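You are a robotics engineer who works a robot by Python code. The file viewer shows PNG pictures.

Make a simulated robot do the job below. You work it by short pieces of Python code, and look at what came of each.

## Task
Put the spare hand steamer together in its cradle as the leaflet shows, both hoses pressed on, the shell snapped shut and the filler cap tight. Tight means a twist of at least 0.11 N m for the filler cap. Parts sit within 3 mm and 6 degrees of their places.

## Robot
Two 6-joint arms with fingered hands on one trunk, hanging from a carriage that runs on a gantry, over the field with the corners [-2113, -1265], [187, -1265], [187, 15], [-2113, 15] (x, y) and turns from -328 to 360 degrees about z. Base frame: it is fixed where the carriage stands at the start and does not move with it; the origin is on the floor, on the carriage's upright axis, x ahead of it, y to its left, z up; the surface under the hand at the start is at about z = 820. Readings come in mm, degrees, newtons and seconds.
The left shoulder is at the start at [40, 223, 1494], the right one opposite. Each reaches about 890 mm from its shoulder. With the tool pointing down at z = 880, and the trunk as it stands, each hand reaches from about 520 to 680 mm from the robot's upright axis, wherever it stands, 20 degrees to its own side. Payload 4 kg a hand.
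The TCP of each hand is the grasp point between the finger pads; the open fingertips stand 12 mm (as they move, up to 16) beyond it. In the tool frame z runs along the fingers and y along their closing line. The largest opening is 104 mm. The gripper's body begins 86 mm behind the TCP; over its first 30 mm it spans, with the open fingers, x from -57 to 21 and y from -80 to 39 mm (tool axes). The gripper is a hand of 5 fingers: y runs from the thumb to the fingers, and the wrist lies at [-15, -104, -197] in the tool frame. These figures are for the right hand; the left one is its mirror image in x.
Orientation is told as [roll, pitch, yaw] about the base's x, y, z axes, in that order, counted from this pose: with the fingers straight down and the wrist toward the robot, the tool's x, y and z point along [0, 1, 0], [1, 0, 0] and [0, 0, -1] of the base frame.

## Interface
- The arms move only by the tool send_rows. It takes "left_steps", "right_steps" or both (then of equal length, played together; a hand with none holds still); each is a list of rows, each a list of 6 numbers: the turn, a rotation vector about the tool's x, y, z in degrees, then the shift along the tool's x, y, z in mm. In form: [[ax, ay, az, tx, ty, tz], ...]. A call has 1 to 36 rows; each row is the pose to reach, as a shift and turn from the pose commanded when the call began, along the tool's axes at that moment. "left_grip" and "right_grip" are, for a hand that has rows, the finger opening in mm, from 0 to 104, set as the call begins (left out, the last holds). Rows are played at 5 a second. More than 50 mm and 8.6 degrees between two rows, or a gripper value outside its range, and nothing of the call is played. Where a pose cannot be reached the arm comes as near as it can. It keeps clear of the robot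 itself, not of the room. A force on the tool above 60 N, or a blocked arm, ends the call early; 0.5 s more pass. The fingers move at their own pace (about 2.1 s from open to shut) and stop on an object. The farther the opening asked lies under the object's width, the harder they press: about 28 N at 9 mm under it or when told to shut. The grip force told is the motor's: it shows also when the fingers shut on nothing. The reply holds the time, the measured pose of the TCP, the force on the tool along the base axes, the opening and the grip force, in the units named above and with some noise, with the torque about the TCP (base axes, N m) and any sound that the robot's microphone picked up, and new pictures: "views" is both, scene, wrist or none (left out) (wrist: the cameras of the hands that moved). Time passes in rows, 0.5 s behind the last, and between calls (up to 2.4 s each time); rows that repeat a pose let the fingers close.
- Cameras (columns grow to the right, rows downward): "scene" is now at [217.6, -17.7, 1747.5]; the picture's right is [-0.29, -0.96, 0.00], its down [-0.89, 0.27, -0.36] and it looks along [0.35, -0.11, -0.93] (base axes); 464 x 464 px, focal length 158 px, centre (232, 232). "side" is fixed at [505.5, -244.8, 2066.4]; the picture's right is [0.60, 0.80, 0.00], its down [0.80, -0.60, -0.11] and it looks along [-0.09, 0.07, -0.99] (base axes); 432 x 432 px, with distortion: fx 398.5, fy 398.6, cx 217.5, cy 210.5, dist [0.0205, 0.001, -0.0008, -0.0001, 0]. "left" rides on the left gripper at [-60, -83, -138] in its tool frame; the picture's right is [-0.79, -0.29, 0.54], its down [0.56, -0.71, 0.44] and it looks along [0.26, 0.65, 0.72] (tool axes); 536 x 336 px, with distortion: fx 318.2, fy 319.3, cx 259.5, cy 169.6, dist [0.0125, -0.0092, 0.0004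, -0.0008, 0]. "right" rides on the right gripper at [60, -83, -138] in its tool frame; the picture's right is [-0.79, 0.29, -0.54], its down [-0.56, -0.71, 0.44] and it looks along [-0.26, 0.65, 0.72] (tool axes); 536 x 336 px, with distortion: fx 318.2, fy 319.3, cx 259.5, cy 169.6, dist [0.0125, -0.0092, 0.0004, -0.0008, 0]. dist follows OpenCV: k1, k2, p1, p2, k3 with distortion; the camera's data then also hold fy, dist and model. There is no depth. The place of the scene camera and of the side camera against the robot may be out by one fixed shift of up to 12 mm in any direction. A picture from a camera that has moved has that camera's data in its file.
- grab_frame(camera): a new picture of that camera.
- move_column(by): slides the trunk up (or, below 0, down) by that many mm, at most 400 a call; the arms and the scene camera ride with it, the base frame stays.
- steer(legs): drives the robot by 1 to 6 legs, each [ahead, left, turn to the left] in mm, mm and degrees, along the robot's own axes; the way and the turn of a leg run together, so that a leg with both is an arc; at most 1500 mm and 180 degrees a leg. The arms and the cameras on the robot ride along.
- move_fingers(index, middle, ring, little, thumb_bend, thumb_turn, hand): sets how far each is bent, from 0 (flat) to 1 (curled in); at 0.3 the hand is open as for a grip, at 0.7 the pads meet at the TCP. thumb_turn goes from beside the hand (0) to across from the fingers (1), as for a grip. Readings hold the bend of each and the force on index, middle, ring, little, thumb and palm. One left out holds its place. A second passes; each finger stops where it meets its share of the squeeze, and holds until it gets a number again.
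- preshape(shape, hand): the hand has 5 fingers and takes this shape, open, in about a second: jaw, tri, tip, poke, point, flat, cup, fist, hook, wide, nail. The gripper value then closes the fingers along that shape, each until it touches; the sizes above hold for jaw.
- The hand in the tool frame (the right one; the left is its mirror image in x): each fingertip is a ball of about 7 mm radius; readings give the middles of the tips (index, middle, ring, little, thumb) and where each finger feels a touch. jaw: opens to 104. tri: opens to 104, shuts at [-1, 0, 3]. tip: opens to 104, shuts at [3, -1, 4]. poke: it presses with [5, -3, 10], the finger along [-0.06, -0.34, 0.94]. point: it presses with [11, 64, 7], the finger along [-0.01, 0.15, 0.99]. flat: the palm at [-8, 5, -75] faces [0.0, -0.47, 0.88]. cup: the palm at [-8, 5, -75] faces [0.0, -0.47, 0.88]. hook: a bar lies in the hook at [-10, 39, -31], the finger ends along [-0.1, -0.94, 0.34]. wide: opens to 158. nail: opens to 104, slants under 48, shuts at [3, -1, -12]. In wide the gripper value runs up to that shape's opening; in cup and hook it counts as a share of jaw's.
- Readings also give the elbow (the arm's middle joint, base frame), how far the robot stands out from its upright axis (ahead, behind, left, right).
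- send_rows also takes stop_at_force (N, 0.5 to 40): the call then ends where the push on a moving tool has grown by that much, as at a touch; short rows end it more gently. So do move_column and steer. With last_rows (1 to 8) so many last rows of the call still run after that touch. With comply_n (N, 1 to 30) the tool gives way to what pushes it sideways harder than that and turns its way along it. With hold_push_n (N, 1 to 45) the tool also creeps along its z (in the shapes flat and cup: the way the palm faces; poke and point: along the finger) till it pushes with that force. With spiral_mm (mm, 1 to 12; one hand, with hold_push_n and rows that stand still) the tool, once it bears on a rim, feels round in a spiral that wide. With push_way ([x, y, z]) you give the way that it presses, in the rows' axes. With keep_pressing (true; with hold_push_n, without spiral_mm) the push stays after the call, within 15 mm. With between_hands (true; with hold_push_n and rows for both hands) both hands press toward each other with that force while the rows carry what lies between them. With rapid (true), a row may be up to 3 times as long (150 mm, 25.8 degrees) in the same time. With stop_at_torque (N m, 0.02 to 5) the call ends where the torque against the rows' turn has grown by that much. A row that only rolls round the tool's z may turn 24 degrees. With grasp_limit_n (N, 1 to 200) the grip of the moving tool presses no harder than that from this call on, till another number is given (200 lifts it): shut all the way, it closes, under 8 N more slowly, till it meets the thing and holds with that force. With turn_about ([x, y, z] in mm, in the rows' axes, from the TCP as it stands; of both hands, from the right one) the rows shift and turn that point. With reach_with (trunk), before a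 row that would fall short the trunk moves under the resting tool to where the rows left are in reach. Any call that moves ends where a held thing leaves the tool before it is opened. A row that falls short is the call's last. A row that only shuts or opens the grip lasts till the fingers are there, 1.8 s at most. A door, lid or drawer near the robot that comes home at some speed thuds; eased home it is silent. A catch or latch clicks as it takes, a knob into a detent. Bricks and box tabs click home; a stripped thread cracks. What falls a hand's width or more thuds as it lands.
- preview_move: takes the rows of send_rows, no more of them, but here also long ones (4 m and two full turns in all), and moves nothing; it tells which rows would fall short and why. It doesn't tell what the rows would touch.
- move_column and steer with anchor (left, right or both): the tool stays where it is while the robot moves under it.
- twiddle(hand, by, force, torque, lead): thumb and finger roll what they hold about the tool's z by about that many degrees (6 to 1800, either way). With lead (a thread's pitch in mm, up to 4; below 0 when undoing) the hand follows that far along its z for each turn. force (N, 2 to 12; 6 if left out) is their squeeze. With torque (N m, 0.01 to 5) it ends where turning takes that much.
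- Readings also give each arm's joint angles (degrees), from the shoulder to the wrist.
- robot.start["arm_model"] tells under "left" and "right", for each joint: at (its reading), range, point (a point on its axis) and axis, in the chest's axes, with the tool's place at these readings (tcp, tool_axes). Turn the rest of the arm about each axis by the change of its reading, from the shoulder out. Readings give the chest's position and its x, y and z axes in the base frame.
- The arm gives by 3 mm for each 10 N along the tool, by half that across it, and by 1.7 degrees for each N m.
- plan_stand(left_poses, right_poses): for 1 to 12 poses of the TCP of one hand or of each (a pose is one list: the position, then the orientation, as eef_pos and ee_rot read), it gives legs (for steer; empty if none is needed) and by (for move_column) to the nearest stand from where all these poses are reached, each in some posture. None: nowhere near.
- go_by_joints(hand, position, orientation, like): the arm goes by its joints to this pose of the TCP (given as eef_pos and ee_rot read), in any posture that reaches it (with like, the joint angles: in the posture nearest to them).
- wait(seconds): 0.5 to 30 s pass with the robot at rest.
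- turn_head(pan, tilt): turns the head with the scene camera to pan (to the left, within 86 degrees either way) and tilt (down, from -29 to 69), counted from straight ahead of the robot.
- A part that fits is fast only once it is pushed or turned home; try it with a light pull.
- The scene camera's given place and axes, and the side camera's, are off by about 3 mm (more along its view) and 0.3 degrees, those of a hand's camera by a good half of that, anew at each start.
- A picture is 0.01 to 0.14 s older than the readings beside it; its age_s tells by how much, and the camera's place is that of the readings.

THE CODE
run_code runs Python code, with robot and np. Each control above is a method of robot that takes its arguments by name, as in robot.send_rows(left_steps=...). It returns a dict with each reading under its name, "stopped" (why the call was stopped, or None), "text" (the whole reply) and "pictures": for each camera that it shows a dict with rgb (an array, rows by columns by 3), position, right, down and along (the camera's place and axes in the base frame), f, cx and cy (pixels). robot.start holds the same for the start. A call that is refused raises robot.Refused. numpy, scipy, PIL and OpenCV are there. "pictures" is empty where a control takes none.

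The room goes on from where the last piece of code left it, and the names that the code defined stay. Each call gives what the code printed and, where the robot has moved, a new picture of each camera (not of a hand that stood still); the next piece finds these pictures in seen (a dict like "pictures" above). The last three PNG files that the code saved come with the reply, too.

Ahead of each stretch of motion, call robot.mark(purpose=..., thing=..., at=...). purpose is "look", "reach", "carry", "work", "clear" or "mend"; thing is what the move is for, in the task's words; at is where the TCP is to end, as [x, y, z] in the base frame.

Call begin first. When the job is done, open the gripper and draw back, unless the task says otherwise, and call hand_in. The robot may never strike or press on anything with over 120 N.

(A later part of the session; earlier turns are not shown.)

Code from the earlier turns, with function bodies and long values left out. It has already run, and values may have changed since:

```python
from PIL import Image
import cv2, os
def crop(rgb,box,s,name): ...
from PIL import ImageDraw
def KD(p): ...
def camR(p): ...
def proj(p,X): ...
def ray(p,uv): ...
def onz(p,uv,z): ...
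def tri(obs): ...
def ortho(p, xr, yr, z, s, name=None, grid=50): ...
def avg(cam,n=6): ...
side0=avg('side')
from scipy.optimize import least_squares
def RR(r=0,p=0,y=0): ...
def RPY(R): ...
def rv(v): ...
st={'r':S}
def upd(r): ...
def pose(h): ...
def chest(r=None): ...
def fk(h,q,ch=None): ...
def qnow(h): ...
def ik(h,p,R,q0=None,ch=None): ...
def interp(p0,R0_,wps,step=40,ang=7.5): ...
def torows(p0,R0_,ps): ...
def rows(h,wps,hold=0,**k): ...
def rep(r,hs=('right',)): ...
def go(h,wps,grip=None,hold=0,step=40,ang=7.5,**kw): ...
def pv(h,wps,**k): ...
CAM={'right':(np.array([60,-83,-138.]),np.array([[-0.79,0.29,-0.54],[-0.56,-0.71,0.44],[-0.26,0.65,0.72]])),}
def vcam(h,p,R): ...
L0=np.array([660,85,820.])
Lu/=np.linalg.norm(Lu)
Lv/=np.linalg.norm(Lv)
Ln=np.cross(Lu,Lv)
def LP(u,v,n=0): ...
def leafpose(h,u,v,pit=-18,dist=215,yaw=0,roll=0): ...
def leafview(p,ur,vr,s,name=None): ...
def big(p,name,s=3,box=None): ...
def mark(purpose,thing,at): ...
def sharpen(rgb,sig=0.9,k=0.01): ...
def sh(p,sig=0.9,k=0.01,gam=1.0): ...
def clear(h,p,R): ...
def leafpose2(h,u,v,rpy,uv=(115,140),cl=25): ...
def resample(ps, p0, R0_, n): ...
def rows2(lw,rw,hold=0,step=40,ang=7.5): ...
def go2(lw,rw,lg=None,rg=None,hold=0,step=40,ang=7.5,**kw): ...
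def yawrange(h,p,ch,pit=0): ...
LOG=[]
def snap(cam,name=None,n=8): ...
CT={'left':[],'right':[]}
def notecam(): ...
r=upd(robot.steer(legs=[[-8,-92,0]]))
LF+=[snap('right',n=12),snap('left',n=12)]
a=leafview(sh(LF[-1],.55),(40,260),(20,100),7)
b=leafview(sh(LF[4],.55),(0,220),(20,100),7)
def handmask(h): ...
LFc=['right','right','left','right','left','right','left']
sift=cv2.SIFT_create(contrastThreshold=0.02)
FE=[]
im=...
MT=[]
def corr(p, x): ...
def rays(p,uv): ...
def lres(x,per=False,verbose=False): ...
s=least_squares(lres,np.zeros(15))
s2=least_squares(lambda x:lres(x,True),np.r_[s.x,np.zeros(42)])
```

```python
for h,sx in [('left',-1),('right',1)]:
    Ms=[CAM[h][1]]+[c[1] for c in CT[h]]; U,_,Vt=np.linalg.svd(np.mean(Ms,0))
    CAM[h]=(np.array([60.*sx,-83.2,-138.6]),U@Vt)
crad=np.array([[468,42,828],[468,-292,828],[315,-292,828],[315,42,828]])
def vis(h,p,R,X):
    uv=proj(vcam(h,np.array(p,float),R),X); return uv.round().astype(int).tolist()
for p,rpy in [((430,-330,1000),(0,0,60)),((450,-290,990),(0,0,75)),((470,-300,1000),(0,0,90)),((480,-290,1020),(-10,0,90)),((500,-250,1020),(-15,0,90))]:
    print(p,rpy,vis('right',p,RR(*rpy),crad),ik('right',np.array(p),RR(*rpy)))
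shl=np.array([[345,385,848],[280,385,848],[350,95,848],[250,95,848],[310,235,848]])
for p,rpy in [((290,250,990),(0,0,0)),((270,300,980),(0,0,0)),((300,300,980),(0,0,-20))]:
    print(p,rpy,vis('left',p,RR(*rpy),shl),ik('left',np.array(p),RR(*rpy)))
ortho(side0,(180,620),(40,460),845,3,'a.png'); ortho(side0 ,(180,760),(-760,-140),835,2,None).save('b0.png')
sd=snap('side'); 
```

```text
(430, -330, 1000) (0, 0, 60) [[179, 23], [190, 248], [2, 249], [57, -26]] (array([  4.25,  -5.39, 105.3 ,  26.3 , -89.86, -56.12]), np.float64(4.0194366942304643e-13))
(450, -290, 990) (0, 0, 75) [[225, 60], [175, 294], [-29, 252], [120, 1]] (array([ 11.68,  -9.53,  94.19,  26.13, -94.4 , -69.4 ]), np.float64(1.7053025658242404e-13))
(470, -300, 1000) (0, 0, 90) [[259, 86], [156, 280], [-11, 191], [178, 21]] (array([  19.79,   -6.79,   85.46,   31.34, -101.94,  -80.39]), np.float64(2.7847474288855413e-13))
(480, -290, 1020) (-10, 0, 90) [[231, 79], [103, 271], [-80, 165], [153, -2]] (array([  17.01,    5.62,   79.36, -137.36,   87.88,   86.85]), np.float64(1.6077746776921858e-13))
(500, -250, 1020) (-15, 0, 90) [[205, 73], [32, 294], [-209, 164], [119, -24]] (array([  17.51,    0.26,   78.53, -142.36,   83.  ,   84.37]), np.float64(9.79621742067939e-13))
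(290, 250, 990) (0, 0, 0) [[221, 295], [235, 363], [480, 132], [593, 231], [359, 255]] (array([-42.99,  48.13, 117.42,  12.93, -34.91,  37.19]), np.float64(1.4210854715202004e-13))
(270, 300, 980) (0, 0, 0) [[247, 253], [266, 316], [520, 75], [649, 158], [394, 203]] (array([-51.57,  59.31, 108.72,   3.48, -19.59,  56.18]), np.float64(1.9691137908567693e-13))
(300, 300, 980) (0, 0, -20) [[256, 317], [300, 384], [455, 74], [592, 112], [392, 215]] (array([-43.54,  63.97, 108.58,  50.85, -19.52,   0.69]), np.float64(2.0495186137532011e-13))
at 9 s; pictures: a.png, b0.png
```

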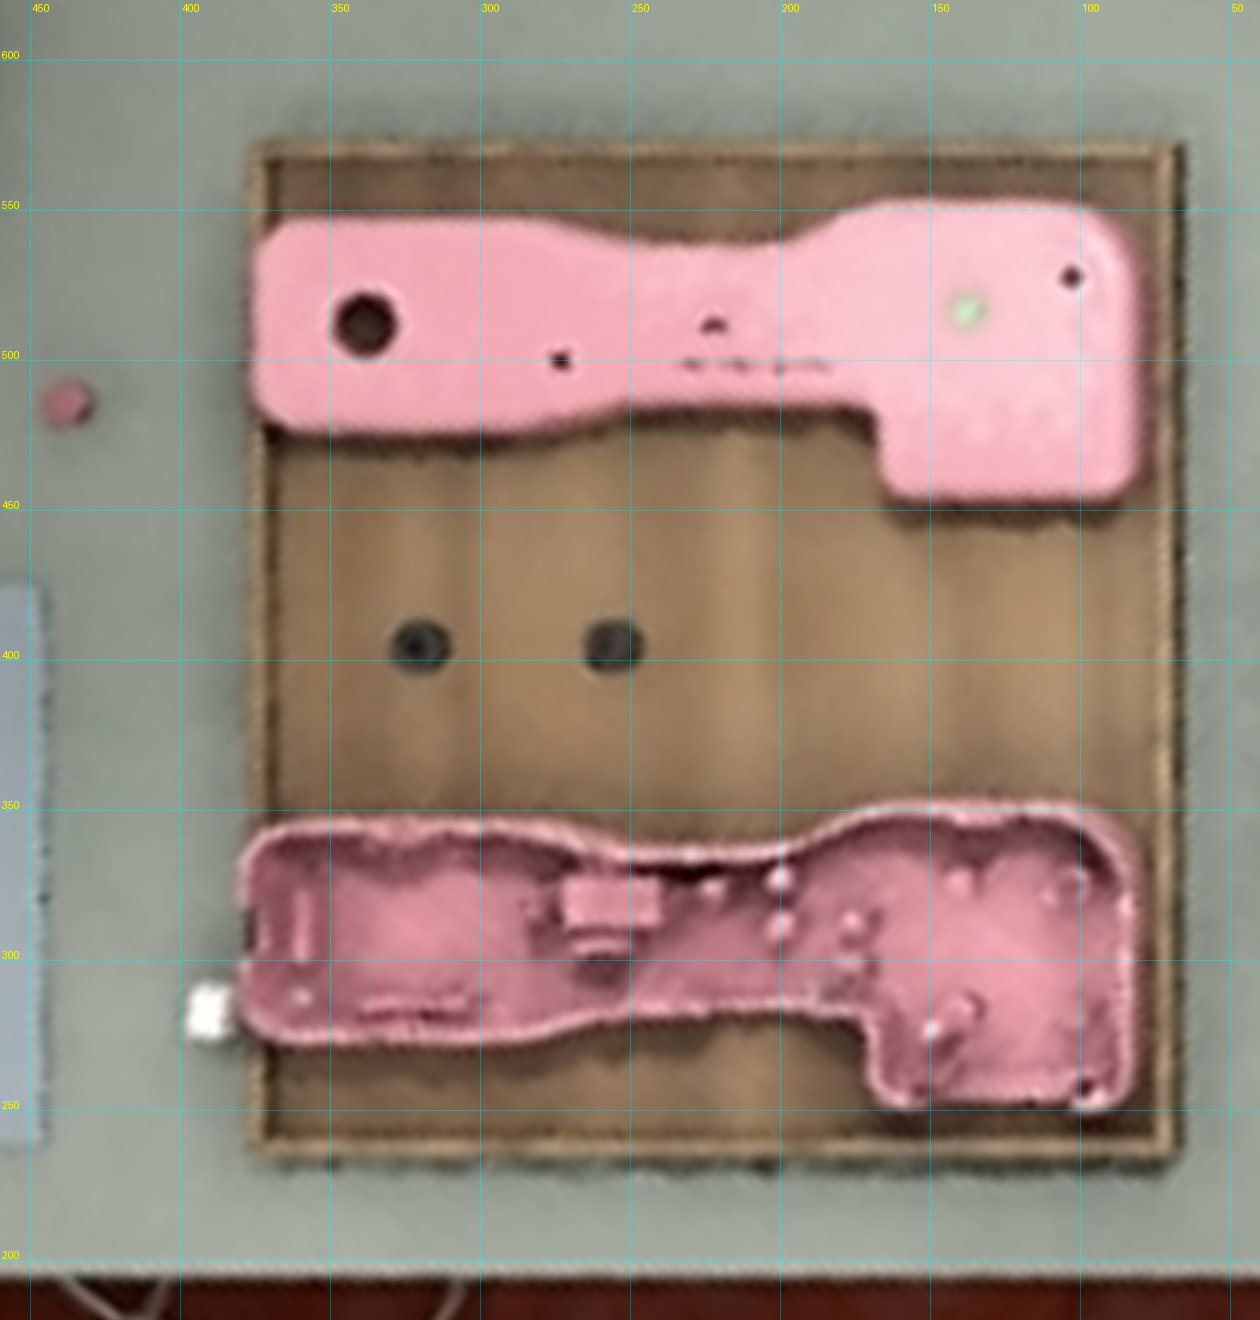

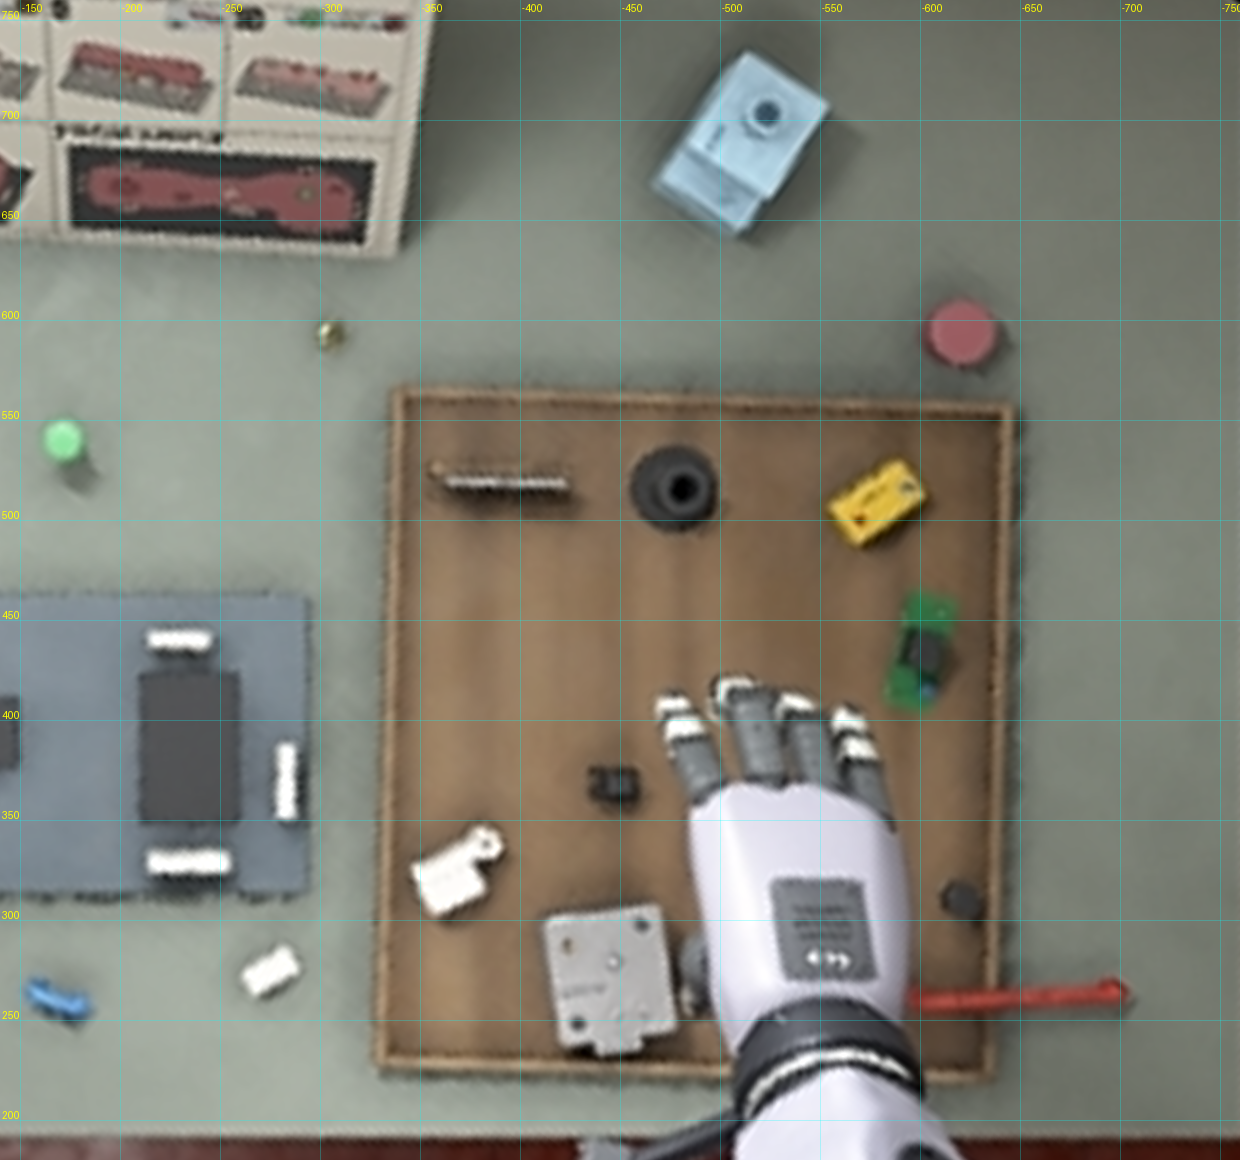

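```python
pl=np.array([280,275,975.]);pr=np.array([455,-300,990.])
lw=[(pl,RR(0,0,0))];rw=[(pr,RR(0,0,72))]
t=robot.preview_move(**rows2(lw,rw))['text'];print(t)
if t.startswith('every'):
    mark('reach','lower shell',pl)
    r=go2(lw,rw,lg=80,rg=30); notecam()
    A1=snap('left'); B1=snap('right')
    big(sh(A1,.55),'a.png'); big(sh(B1),'b.png')
```

```text
left hand would fall short: row 1, 2, 3, 4, 5, 6, 7, 8, 9, 10, 11, 12, 13, 14 (row 1: the arm would meet the robot's body; short by 27.0 mm and 1.0 degrees; another posture of the arm reaches the last pose; with reach_with the robot looks for a place from which the rows are in reach)
left fingertips at the last pose, as now bent (base frame): [[291.0, 268.0, 972.0], [290.0, 284.0, 972.0], [290.0, 301.0, 976.0], [292.0, 320.0, 988.0], [267.0, 274.0, 973.0]]
right fingertips at the last pose, as now bent (base frame): [[454.0, -287.0, 986.0], [469.0, -292.0, 986.0], [486.0, -296.0, 989.0], [504.0, -302.0, 1002.0], [453.0, -310.0, 988.0]]
at 9 s; pictures: scene, side
```

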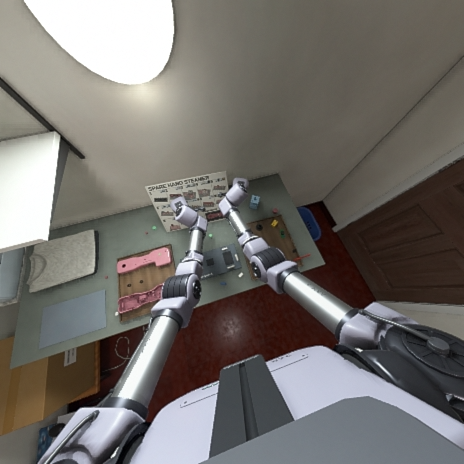

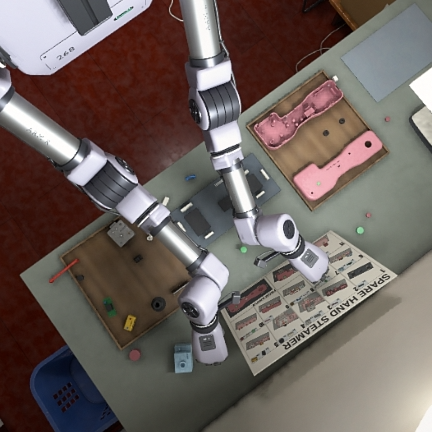

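```python
def pvs(h,wps,**k):
    t=robot.preview_move(**{h+'_steps':rows(h,wps,**k)})['text']; return t.split('\n')[0][:230]
def qpath(h,wps,**k):
    q=qnow(h);p0,R=pose(h)
    for p,R in interp(p0,R,wps,**k):
        q,e=ik(h,p,R,q); print('  ',p.round(),q.round(),round(e,1))
qpath('left',lw)
for w in [(660,-20,982),(640,30,990),(600,100,990),(500,200,990)]:
    print(w,pvs('left',[(w,RR(0,-10,10))]),'//',pvs('left',[(w,RR(0,-10,10))]+lw))
```

```text
[654. -52. 981.] [ 28. -17.  48. -48. -36.  45.] 0.0
   [626. -27. 981.] [ 22. -16.  60. -39. -40.  33.] 0.0
   [597.  -2. 980.] [ 16. -14.  70. -32. -43.  25.] 0.0
   [568.  24. 980.] [ 12. -12.  79. -25. -47.  18.] 0.0
   [539.  49. 979.] [  7.  -9.  86. -19. -50.  14.] 0.0
   [510.  74. 979.] [  3.  -6.  93. -14. -52.  10.] 0.0
   [482.  99. 978.] [ -2.  -2.  99.  -8. -54.   9.] 0.0
   [453. 124. 978.] [ -6.   3. 103.  -3. -56.   9.] 0.0
   [424. 149. 977.] [-11.   9. 108.   2. -56.  10.] 0.0
   [395. 174. 977.] [-16.  16. 111.   7. -54.  12.] 0.0
   [366. 200. 976.] [-22.  24. 113.  12. -51.  16.] 0.0
   [338. 225. 976.] [-29.  32. 114.  15. -45.  21.] 0.0
   [309. 250. 975.] [-36.  41. 114.  16. -38.  28.] 0.0
   [280. 275. 975.] [-45.  51. 113.  13. -28.  39.] 0.0
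(660, -20, 982) every row is in reach // every row is in reach
(640, 30, 990) every row is in reach // every row is in reach
(600, 100, 990) every row is in reach // every row is in reach
(500, 200, 990) left hand would fall short: row 1, 2, 3, 4, 5, 6, 7, 8, 9 (row 1: the arm would meet the robot's body; short by 18.0 mm and 0.0 degrees; another posture of the arm reaches the last pose; with reach_with the robot looks for a place // left hand would fall short: row 1, 2, 3, 4, 5, 6, 7, 8, 9, 10, 11, 12, 13, 14, 15 (row 1: the arm would meet the robot's body; short by 18.0 mm and 0.0 degrees; another posture of the arm reaches the last pose; with reach_with the
at 9 s; pictures: scene, side
```

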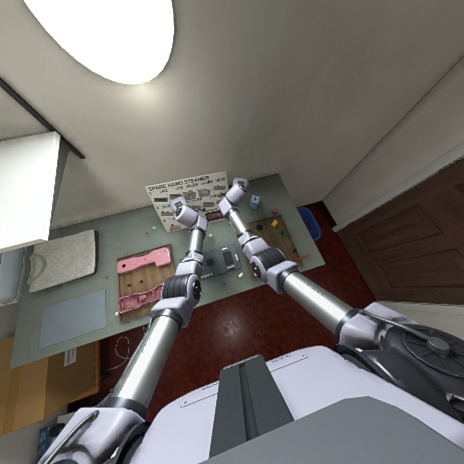

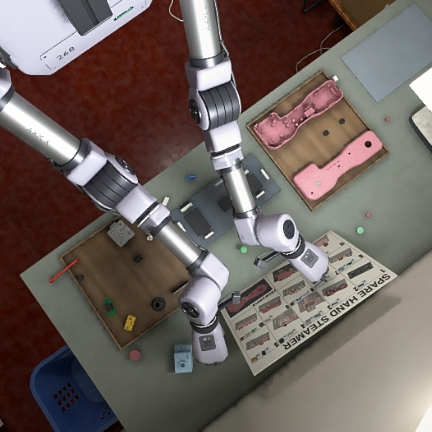

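```python
lw=[((625,35,988),RR(0,-10,10)),(pl,RR(0,0,0))]
t=robot.preview_move(**rows2(lw,rw))['text'];print(t[:200])
if t.startswith('every'):
    mark('reach','lower shell',pl)
    r=go2(lw,rw,lg=80,rg=30); notecam()
    A1=snap('left'); B1=snap('right')
    big(sh(A1,.55),'a.png'); big(sh(B1),'b.png')
```

```text
every row is in reach
left fingertips at the last pose, as now bent (base frame): [[291.0, 268.0, 972.0], [290.0, 284.0, 972.0], [290.0, 301.0, 976.0], [292.0, 320.0, 988.0], [267.0, 274.0, 973.0]]
ri
left t 9.6 p [666.1, -44.1, 986.8] rot [0.1, -11.4, 13.4] F [0.1, 0.0, 0.3] T [0.02, 0.09, -0.03] open 40.4 gf 0.1 ff [0.1, 0.0, 0.1, 0.1, 0.0, 0.0]
right t 9.6 p [653.7, -364.8, 1010.5] rot [-1.0, -8.9, -12.1] F [-0.4, 0.2, 0.0] T [-0.02, -0.02, -0.02] open 28.2 gf 0.1 ff [0.0, 0.0, 0.0, 0.0, 0.1, 0.0]
  | left hand out of reach, approached as far as the arm can: row 2 (row 2: the arm would meet the robot's body; short by 23.0 mm and 1.0 degrees) / left joints allow a turn about the tool's z of: [80.0, 0.0] / right joints allow a turn about the tool's z of: [60.0, -90.0]
at 10 s; pictures: scene, right, left, side, a.png, b.png
```

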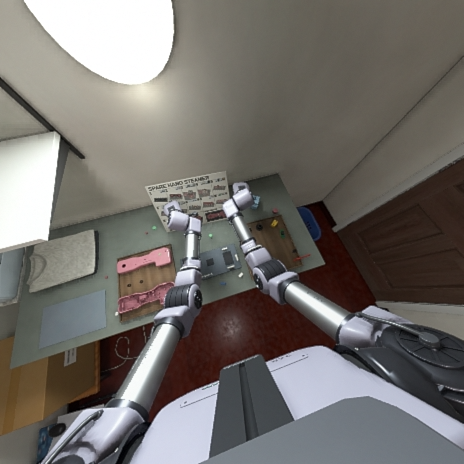

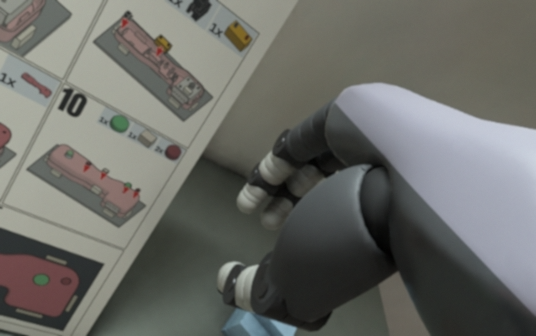

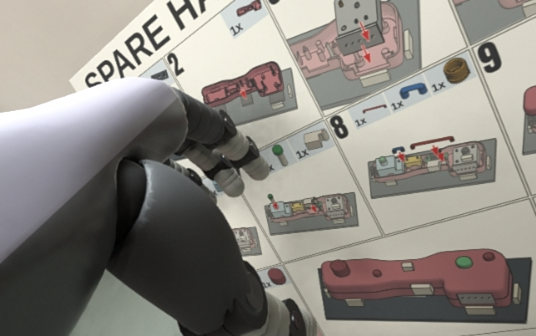

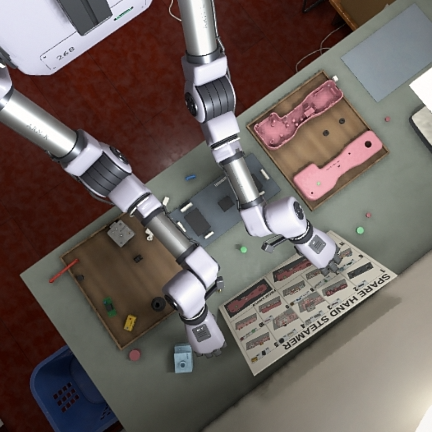

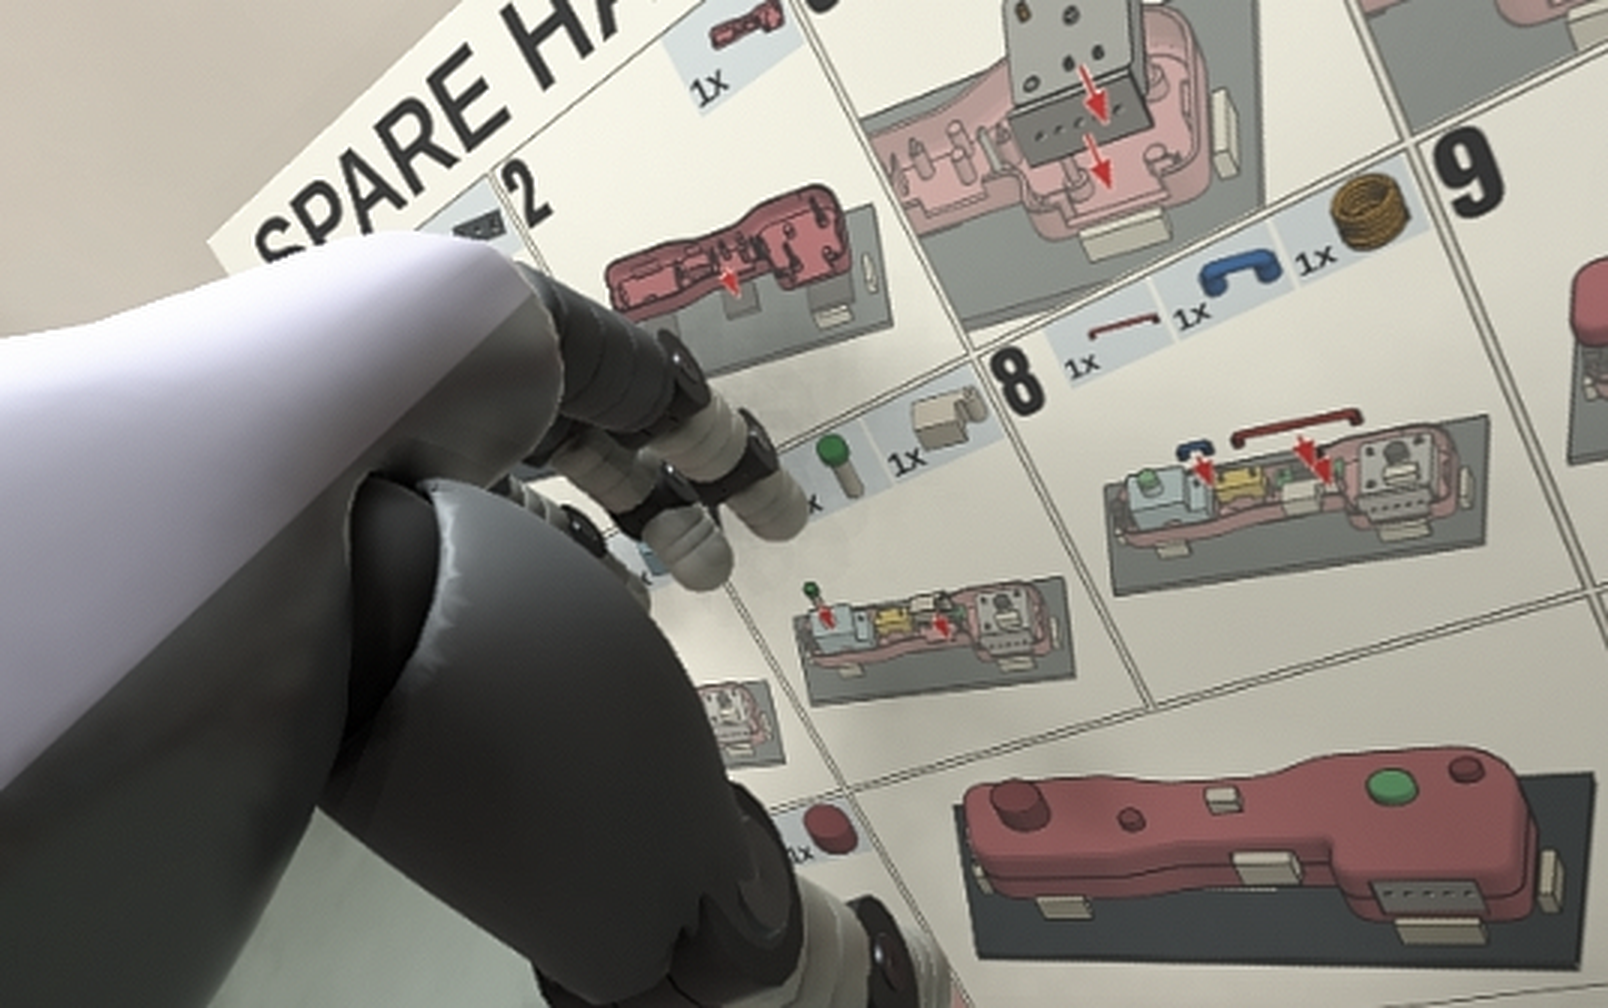

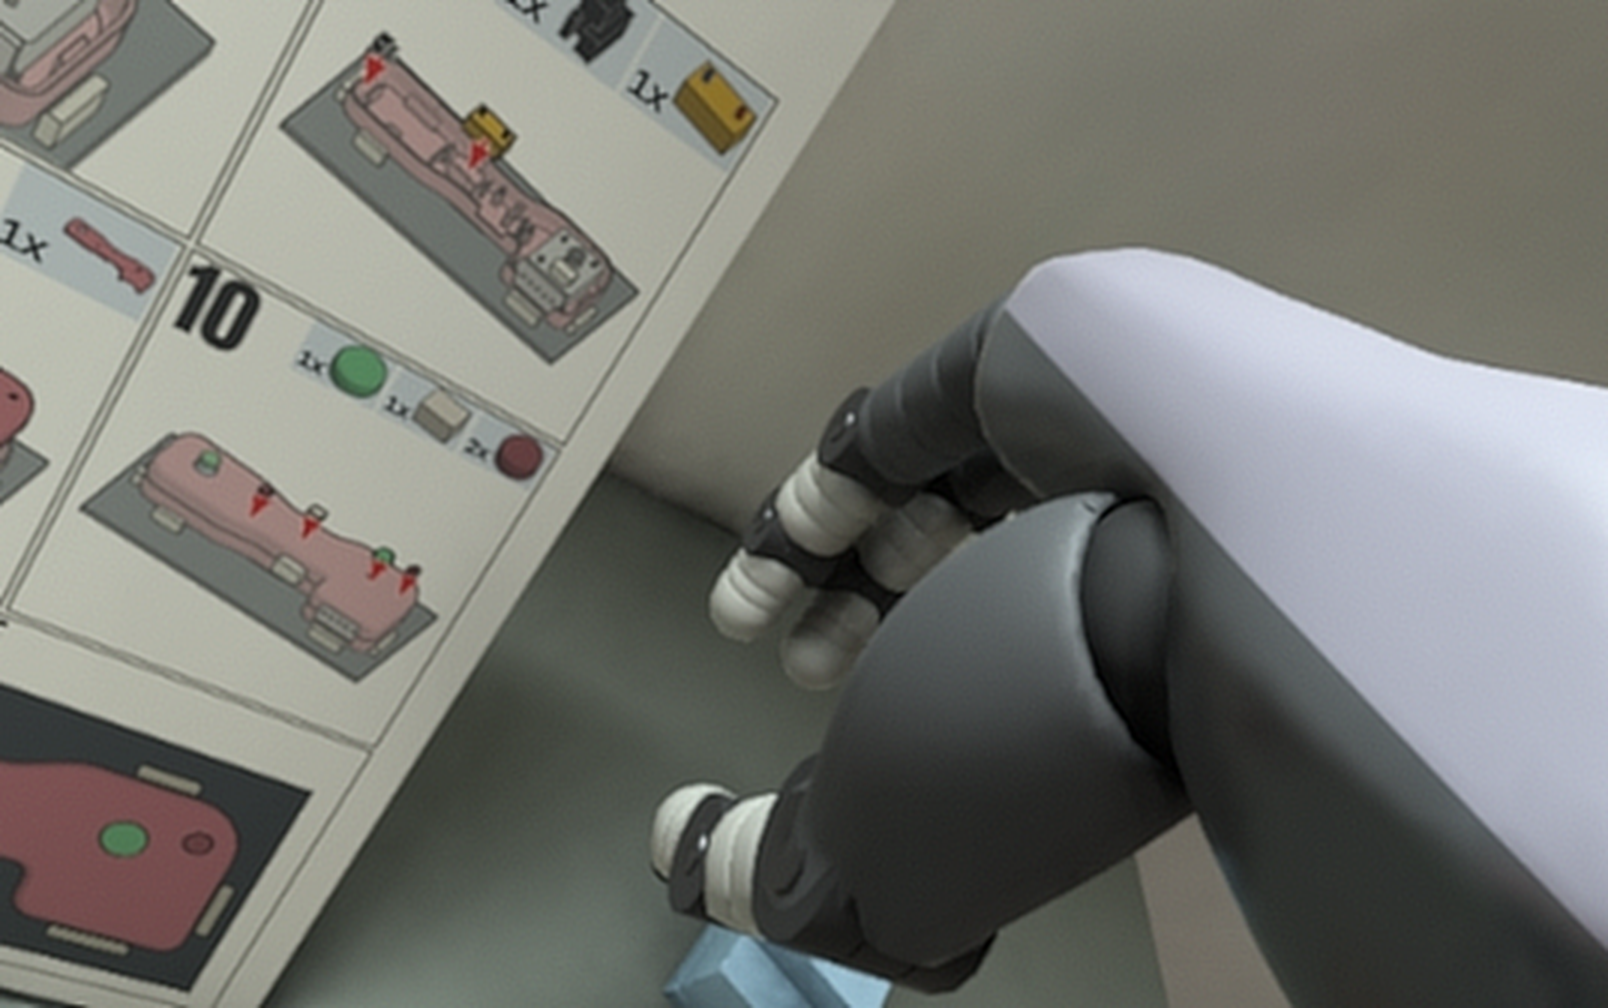

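```python
lw=[((655,15,990),RR(0,-11,10)),((610,110,990),RR(0,-8,5)),(pl,RR(0,0,0))]
print(qnow('left')); qpath('left',lw[:2])
t=robot.preview_move(**rows2(lw,rw))['text'];print(t[:100])
if t.startswith('every'):
    mark('reach','lower shell',pl)
    r=go2(lw,rw,lg=80,rg=30); notecam()
    A1=snap('left'); B1=snap('right')
    big(sh(A1,.55),'a.png'); big(sh(B1),'b.png')
```

```text
[ 30.  -15.7  46.1 -46.  -36.1  43.8]
   [661. -15. 988.] [ 28. -13.  52. -37. -37.  34.] 0.0
   [655.  15. 990.] [ 27. -10.  57. -28. -39.  26.] 0.0
   [640.  47. 990.] [ 24.  -7.  64. -19. -42.  17.] 0.0
   [625.  78. 990.] [ 21.  -3.  70. -11. -46.  11.] 0.0
   [610. 110. 990.] [ 19.   1.  74.  -4. -48.   7.] 0.0
every row is in reach
left fingertips at the last pose, as now bent (base frame): [[324.0, 269.0, 96
left t 13.7 p [281.6, 277.9, 970.9] rot [0.1, -0.2, -0.1] F [-0.5, -0.2, -1.0] T [0.03, -0.02, -0.04] open 81.3 gf 0.0 ff [0.0, 0.0, 0.1, 0.0, 0.0, 0.0]
right t 13.7 p [453.4, -297.4, 991.0] rot [-0.1, 0.1, 71.9] F [0.2, 1.1, 0.6] T [-0.01, -0.01, -0.03] open 28.7 gf 0.1 ff [0.0, 0.1, 0.1, 0.0, 0.0, 0.1]
  | left joints allow a turn about the tool's z of: [20.0, -130.0] / right joints allow a turn about the tool's z of: [10.0, -50.0]
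at 14 s; pictures: scene, right, left, side, a.png, b.png
```

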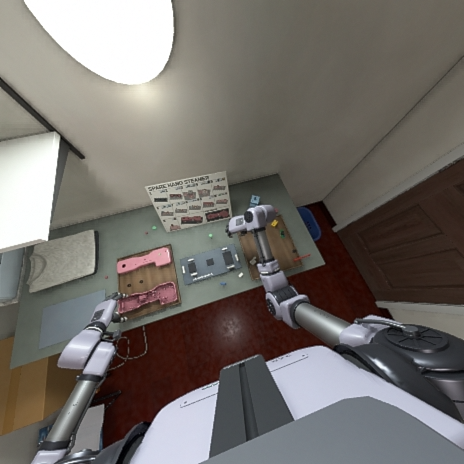

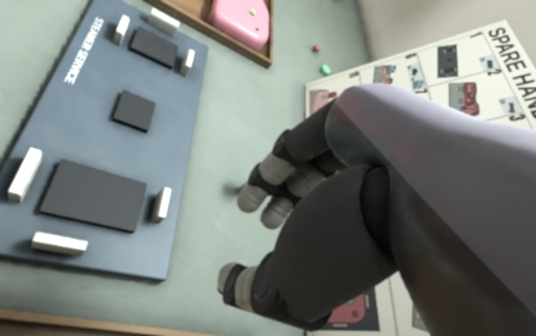

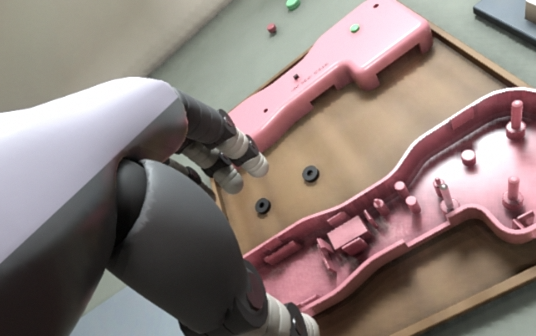

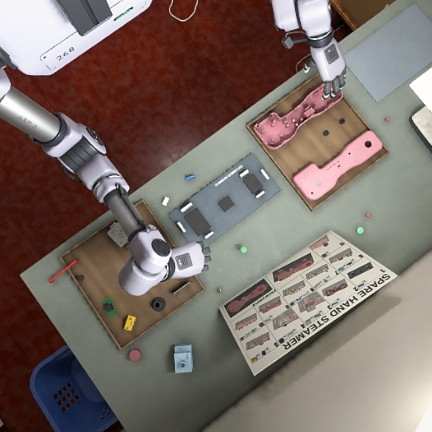

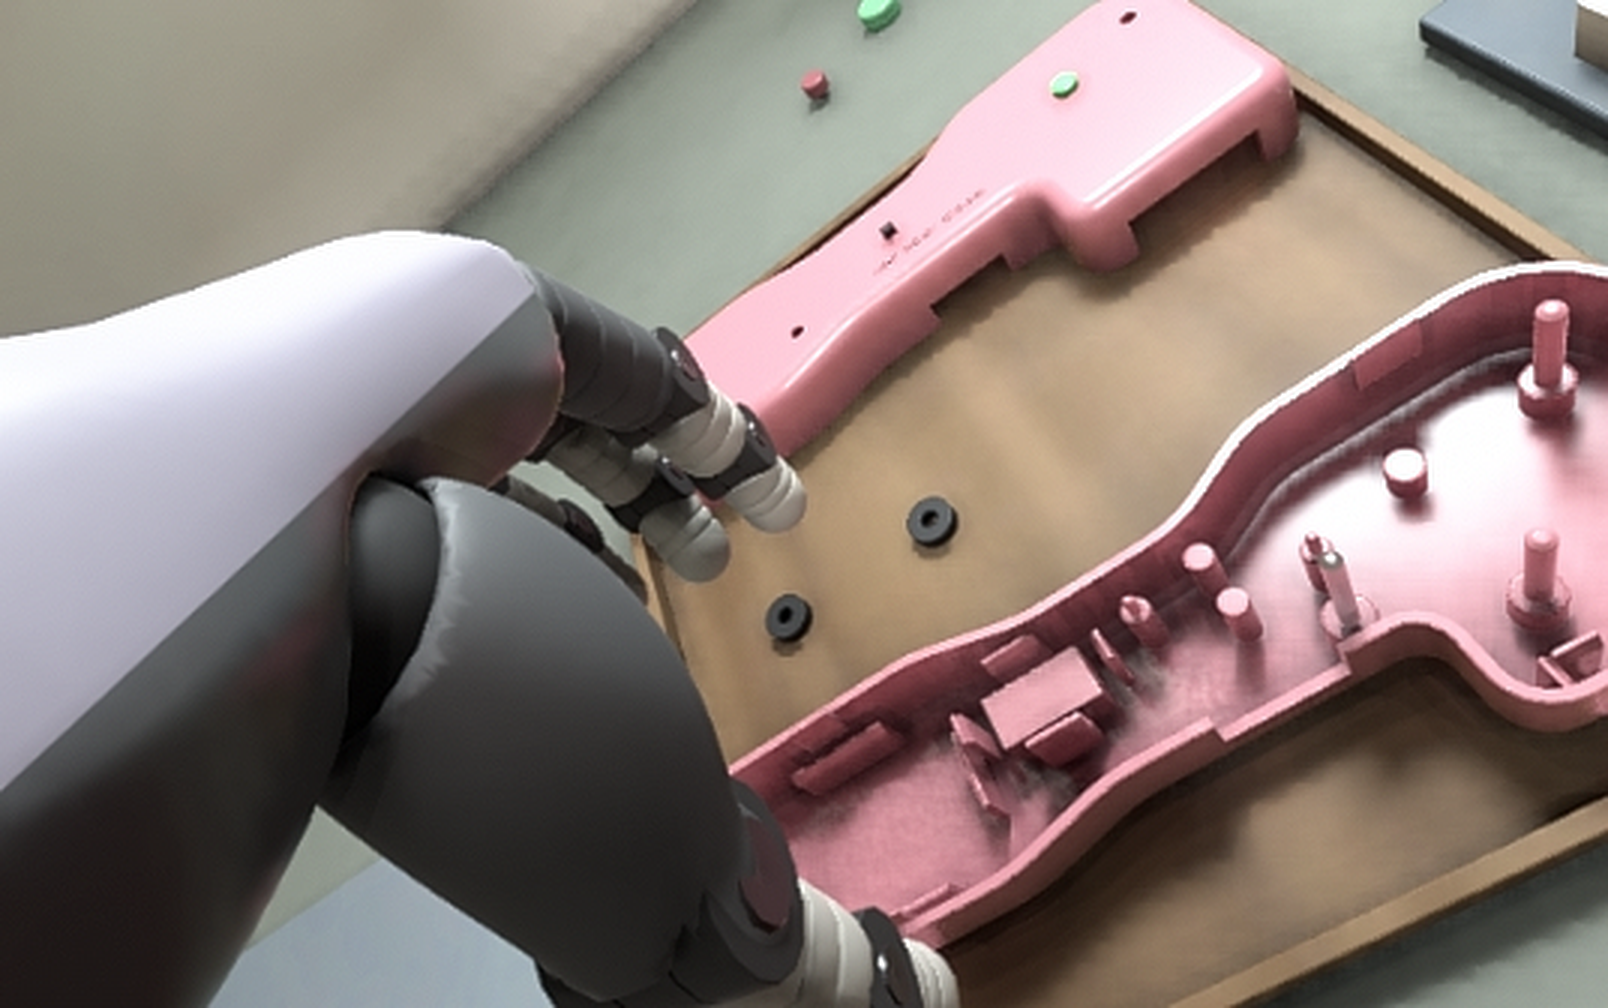

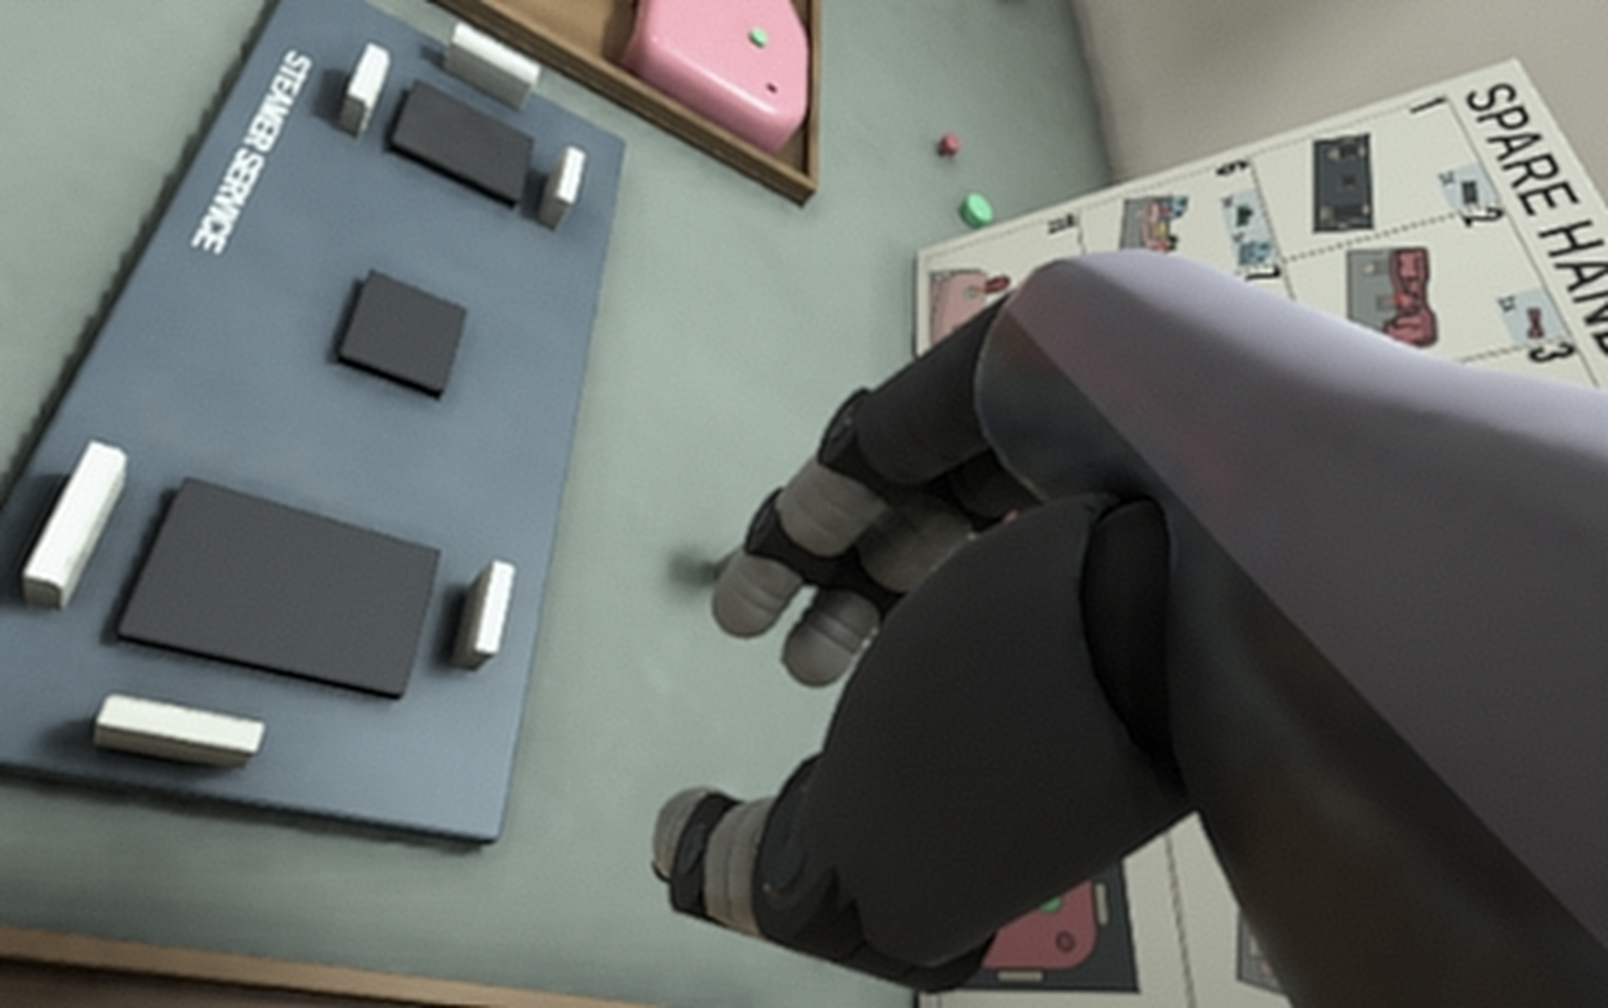

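```python
def zoom(p,box,s,name=None,ticks=10,pts=None,segs=None,gam=1.0,shp=True,lo=None):
    sig={'left':.55,'right':.9,'side':.7,'scene':.6}[p.get('cam','right')]
    rgb=sharpen(p['rgb'],sig,0.012) if shp else p['rgb']
    x0,y0,x1,y1=box
    M=np.array([[s,0,-x0*s],[0,s,-y0*s]],float)   # out = (uv-origin)*s
    im=cv2.warpAffine(rgb,M,(int((x1-x0)*s),int((y1-y0)*s)),flags=cv2.INTER_LANCZOS4)
    im=(255*(im/255.)**gam).astype(np.uint8)
    if lo is not None: im=np.clip((im.astype(float)-lo[0])*255/(lo[1]-lo[0]),0,255).astype(np.uint8)
    im=np.ascontiguousarray(im)
    for sg,col in (segs or []):
        uv=(proj(p,np.array(sg,float))-[x0,y0])*s
        if np.abs(uv).max()<2e4: cv2.polylines(im,[np.round(uv*16).astype(np.int32)],False,col,1,cv2.LINE_AA,4)
    im=Image.fromarray(im); d=ImageDraw.Draw(im,'RGBA')
    if pts:
        for k,X in pts.items():
            u,v=((proj(p,X) if len(X)==3 else np.array(X))-[x0,y0])*s
            d.line([(u-4,v),(u+4,v)],fill=(0,255,255,255));d.line([(u,v-4),(u,v+4)],fill=(0,255,255,255)); d.text((u+5,v+3),str(k),fill=(0,255,255,255))
    if name: im.save(name)
    return im
side0['cam']='side'
sd=snap('side',n=16)
zoom(sd,(160,60,400,270),6,'a.png')
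zoom(B1,(0,0,230,300),5,'b.png')
zoom(A1,(280,70,536,320),6,'c.png')
```

```text
at 14 s; pictures: a.png, b.png, c.png
```

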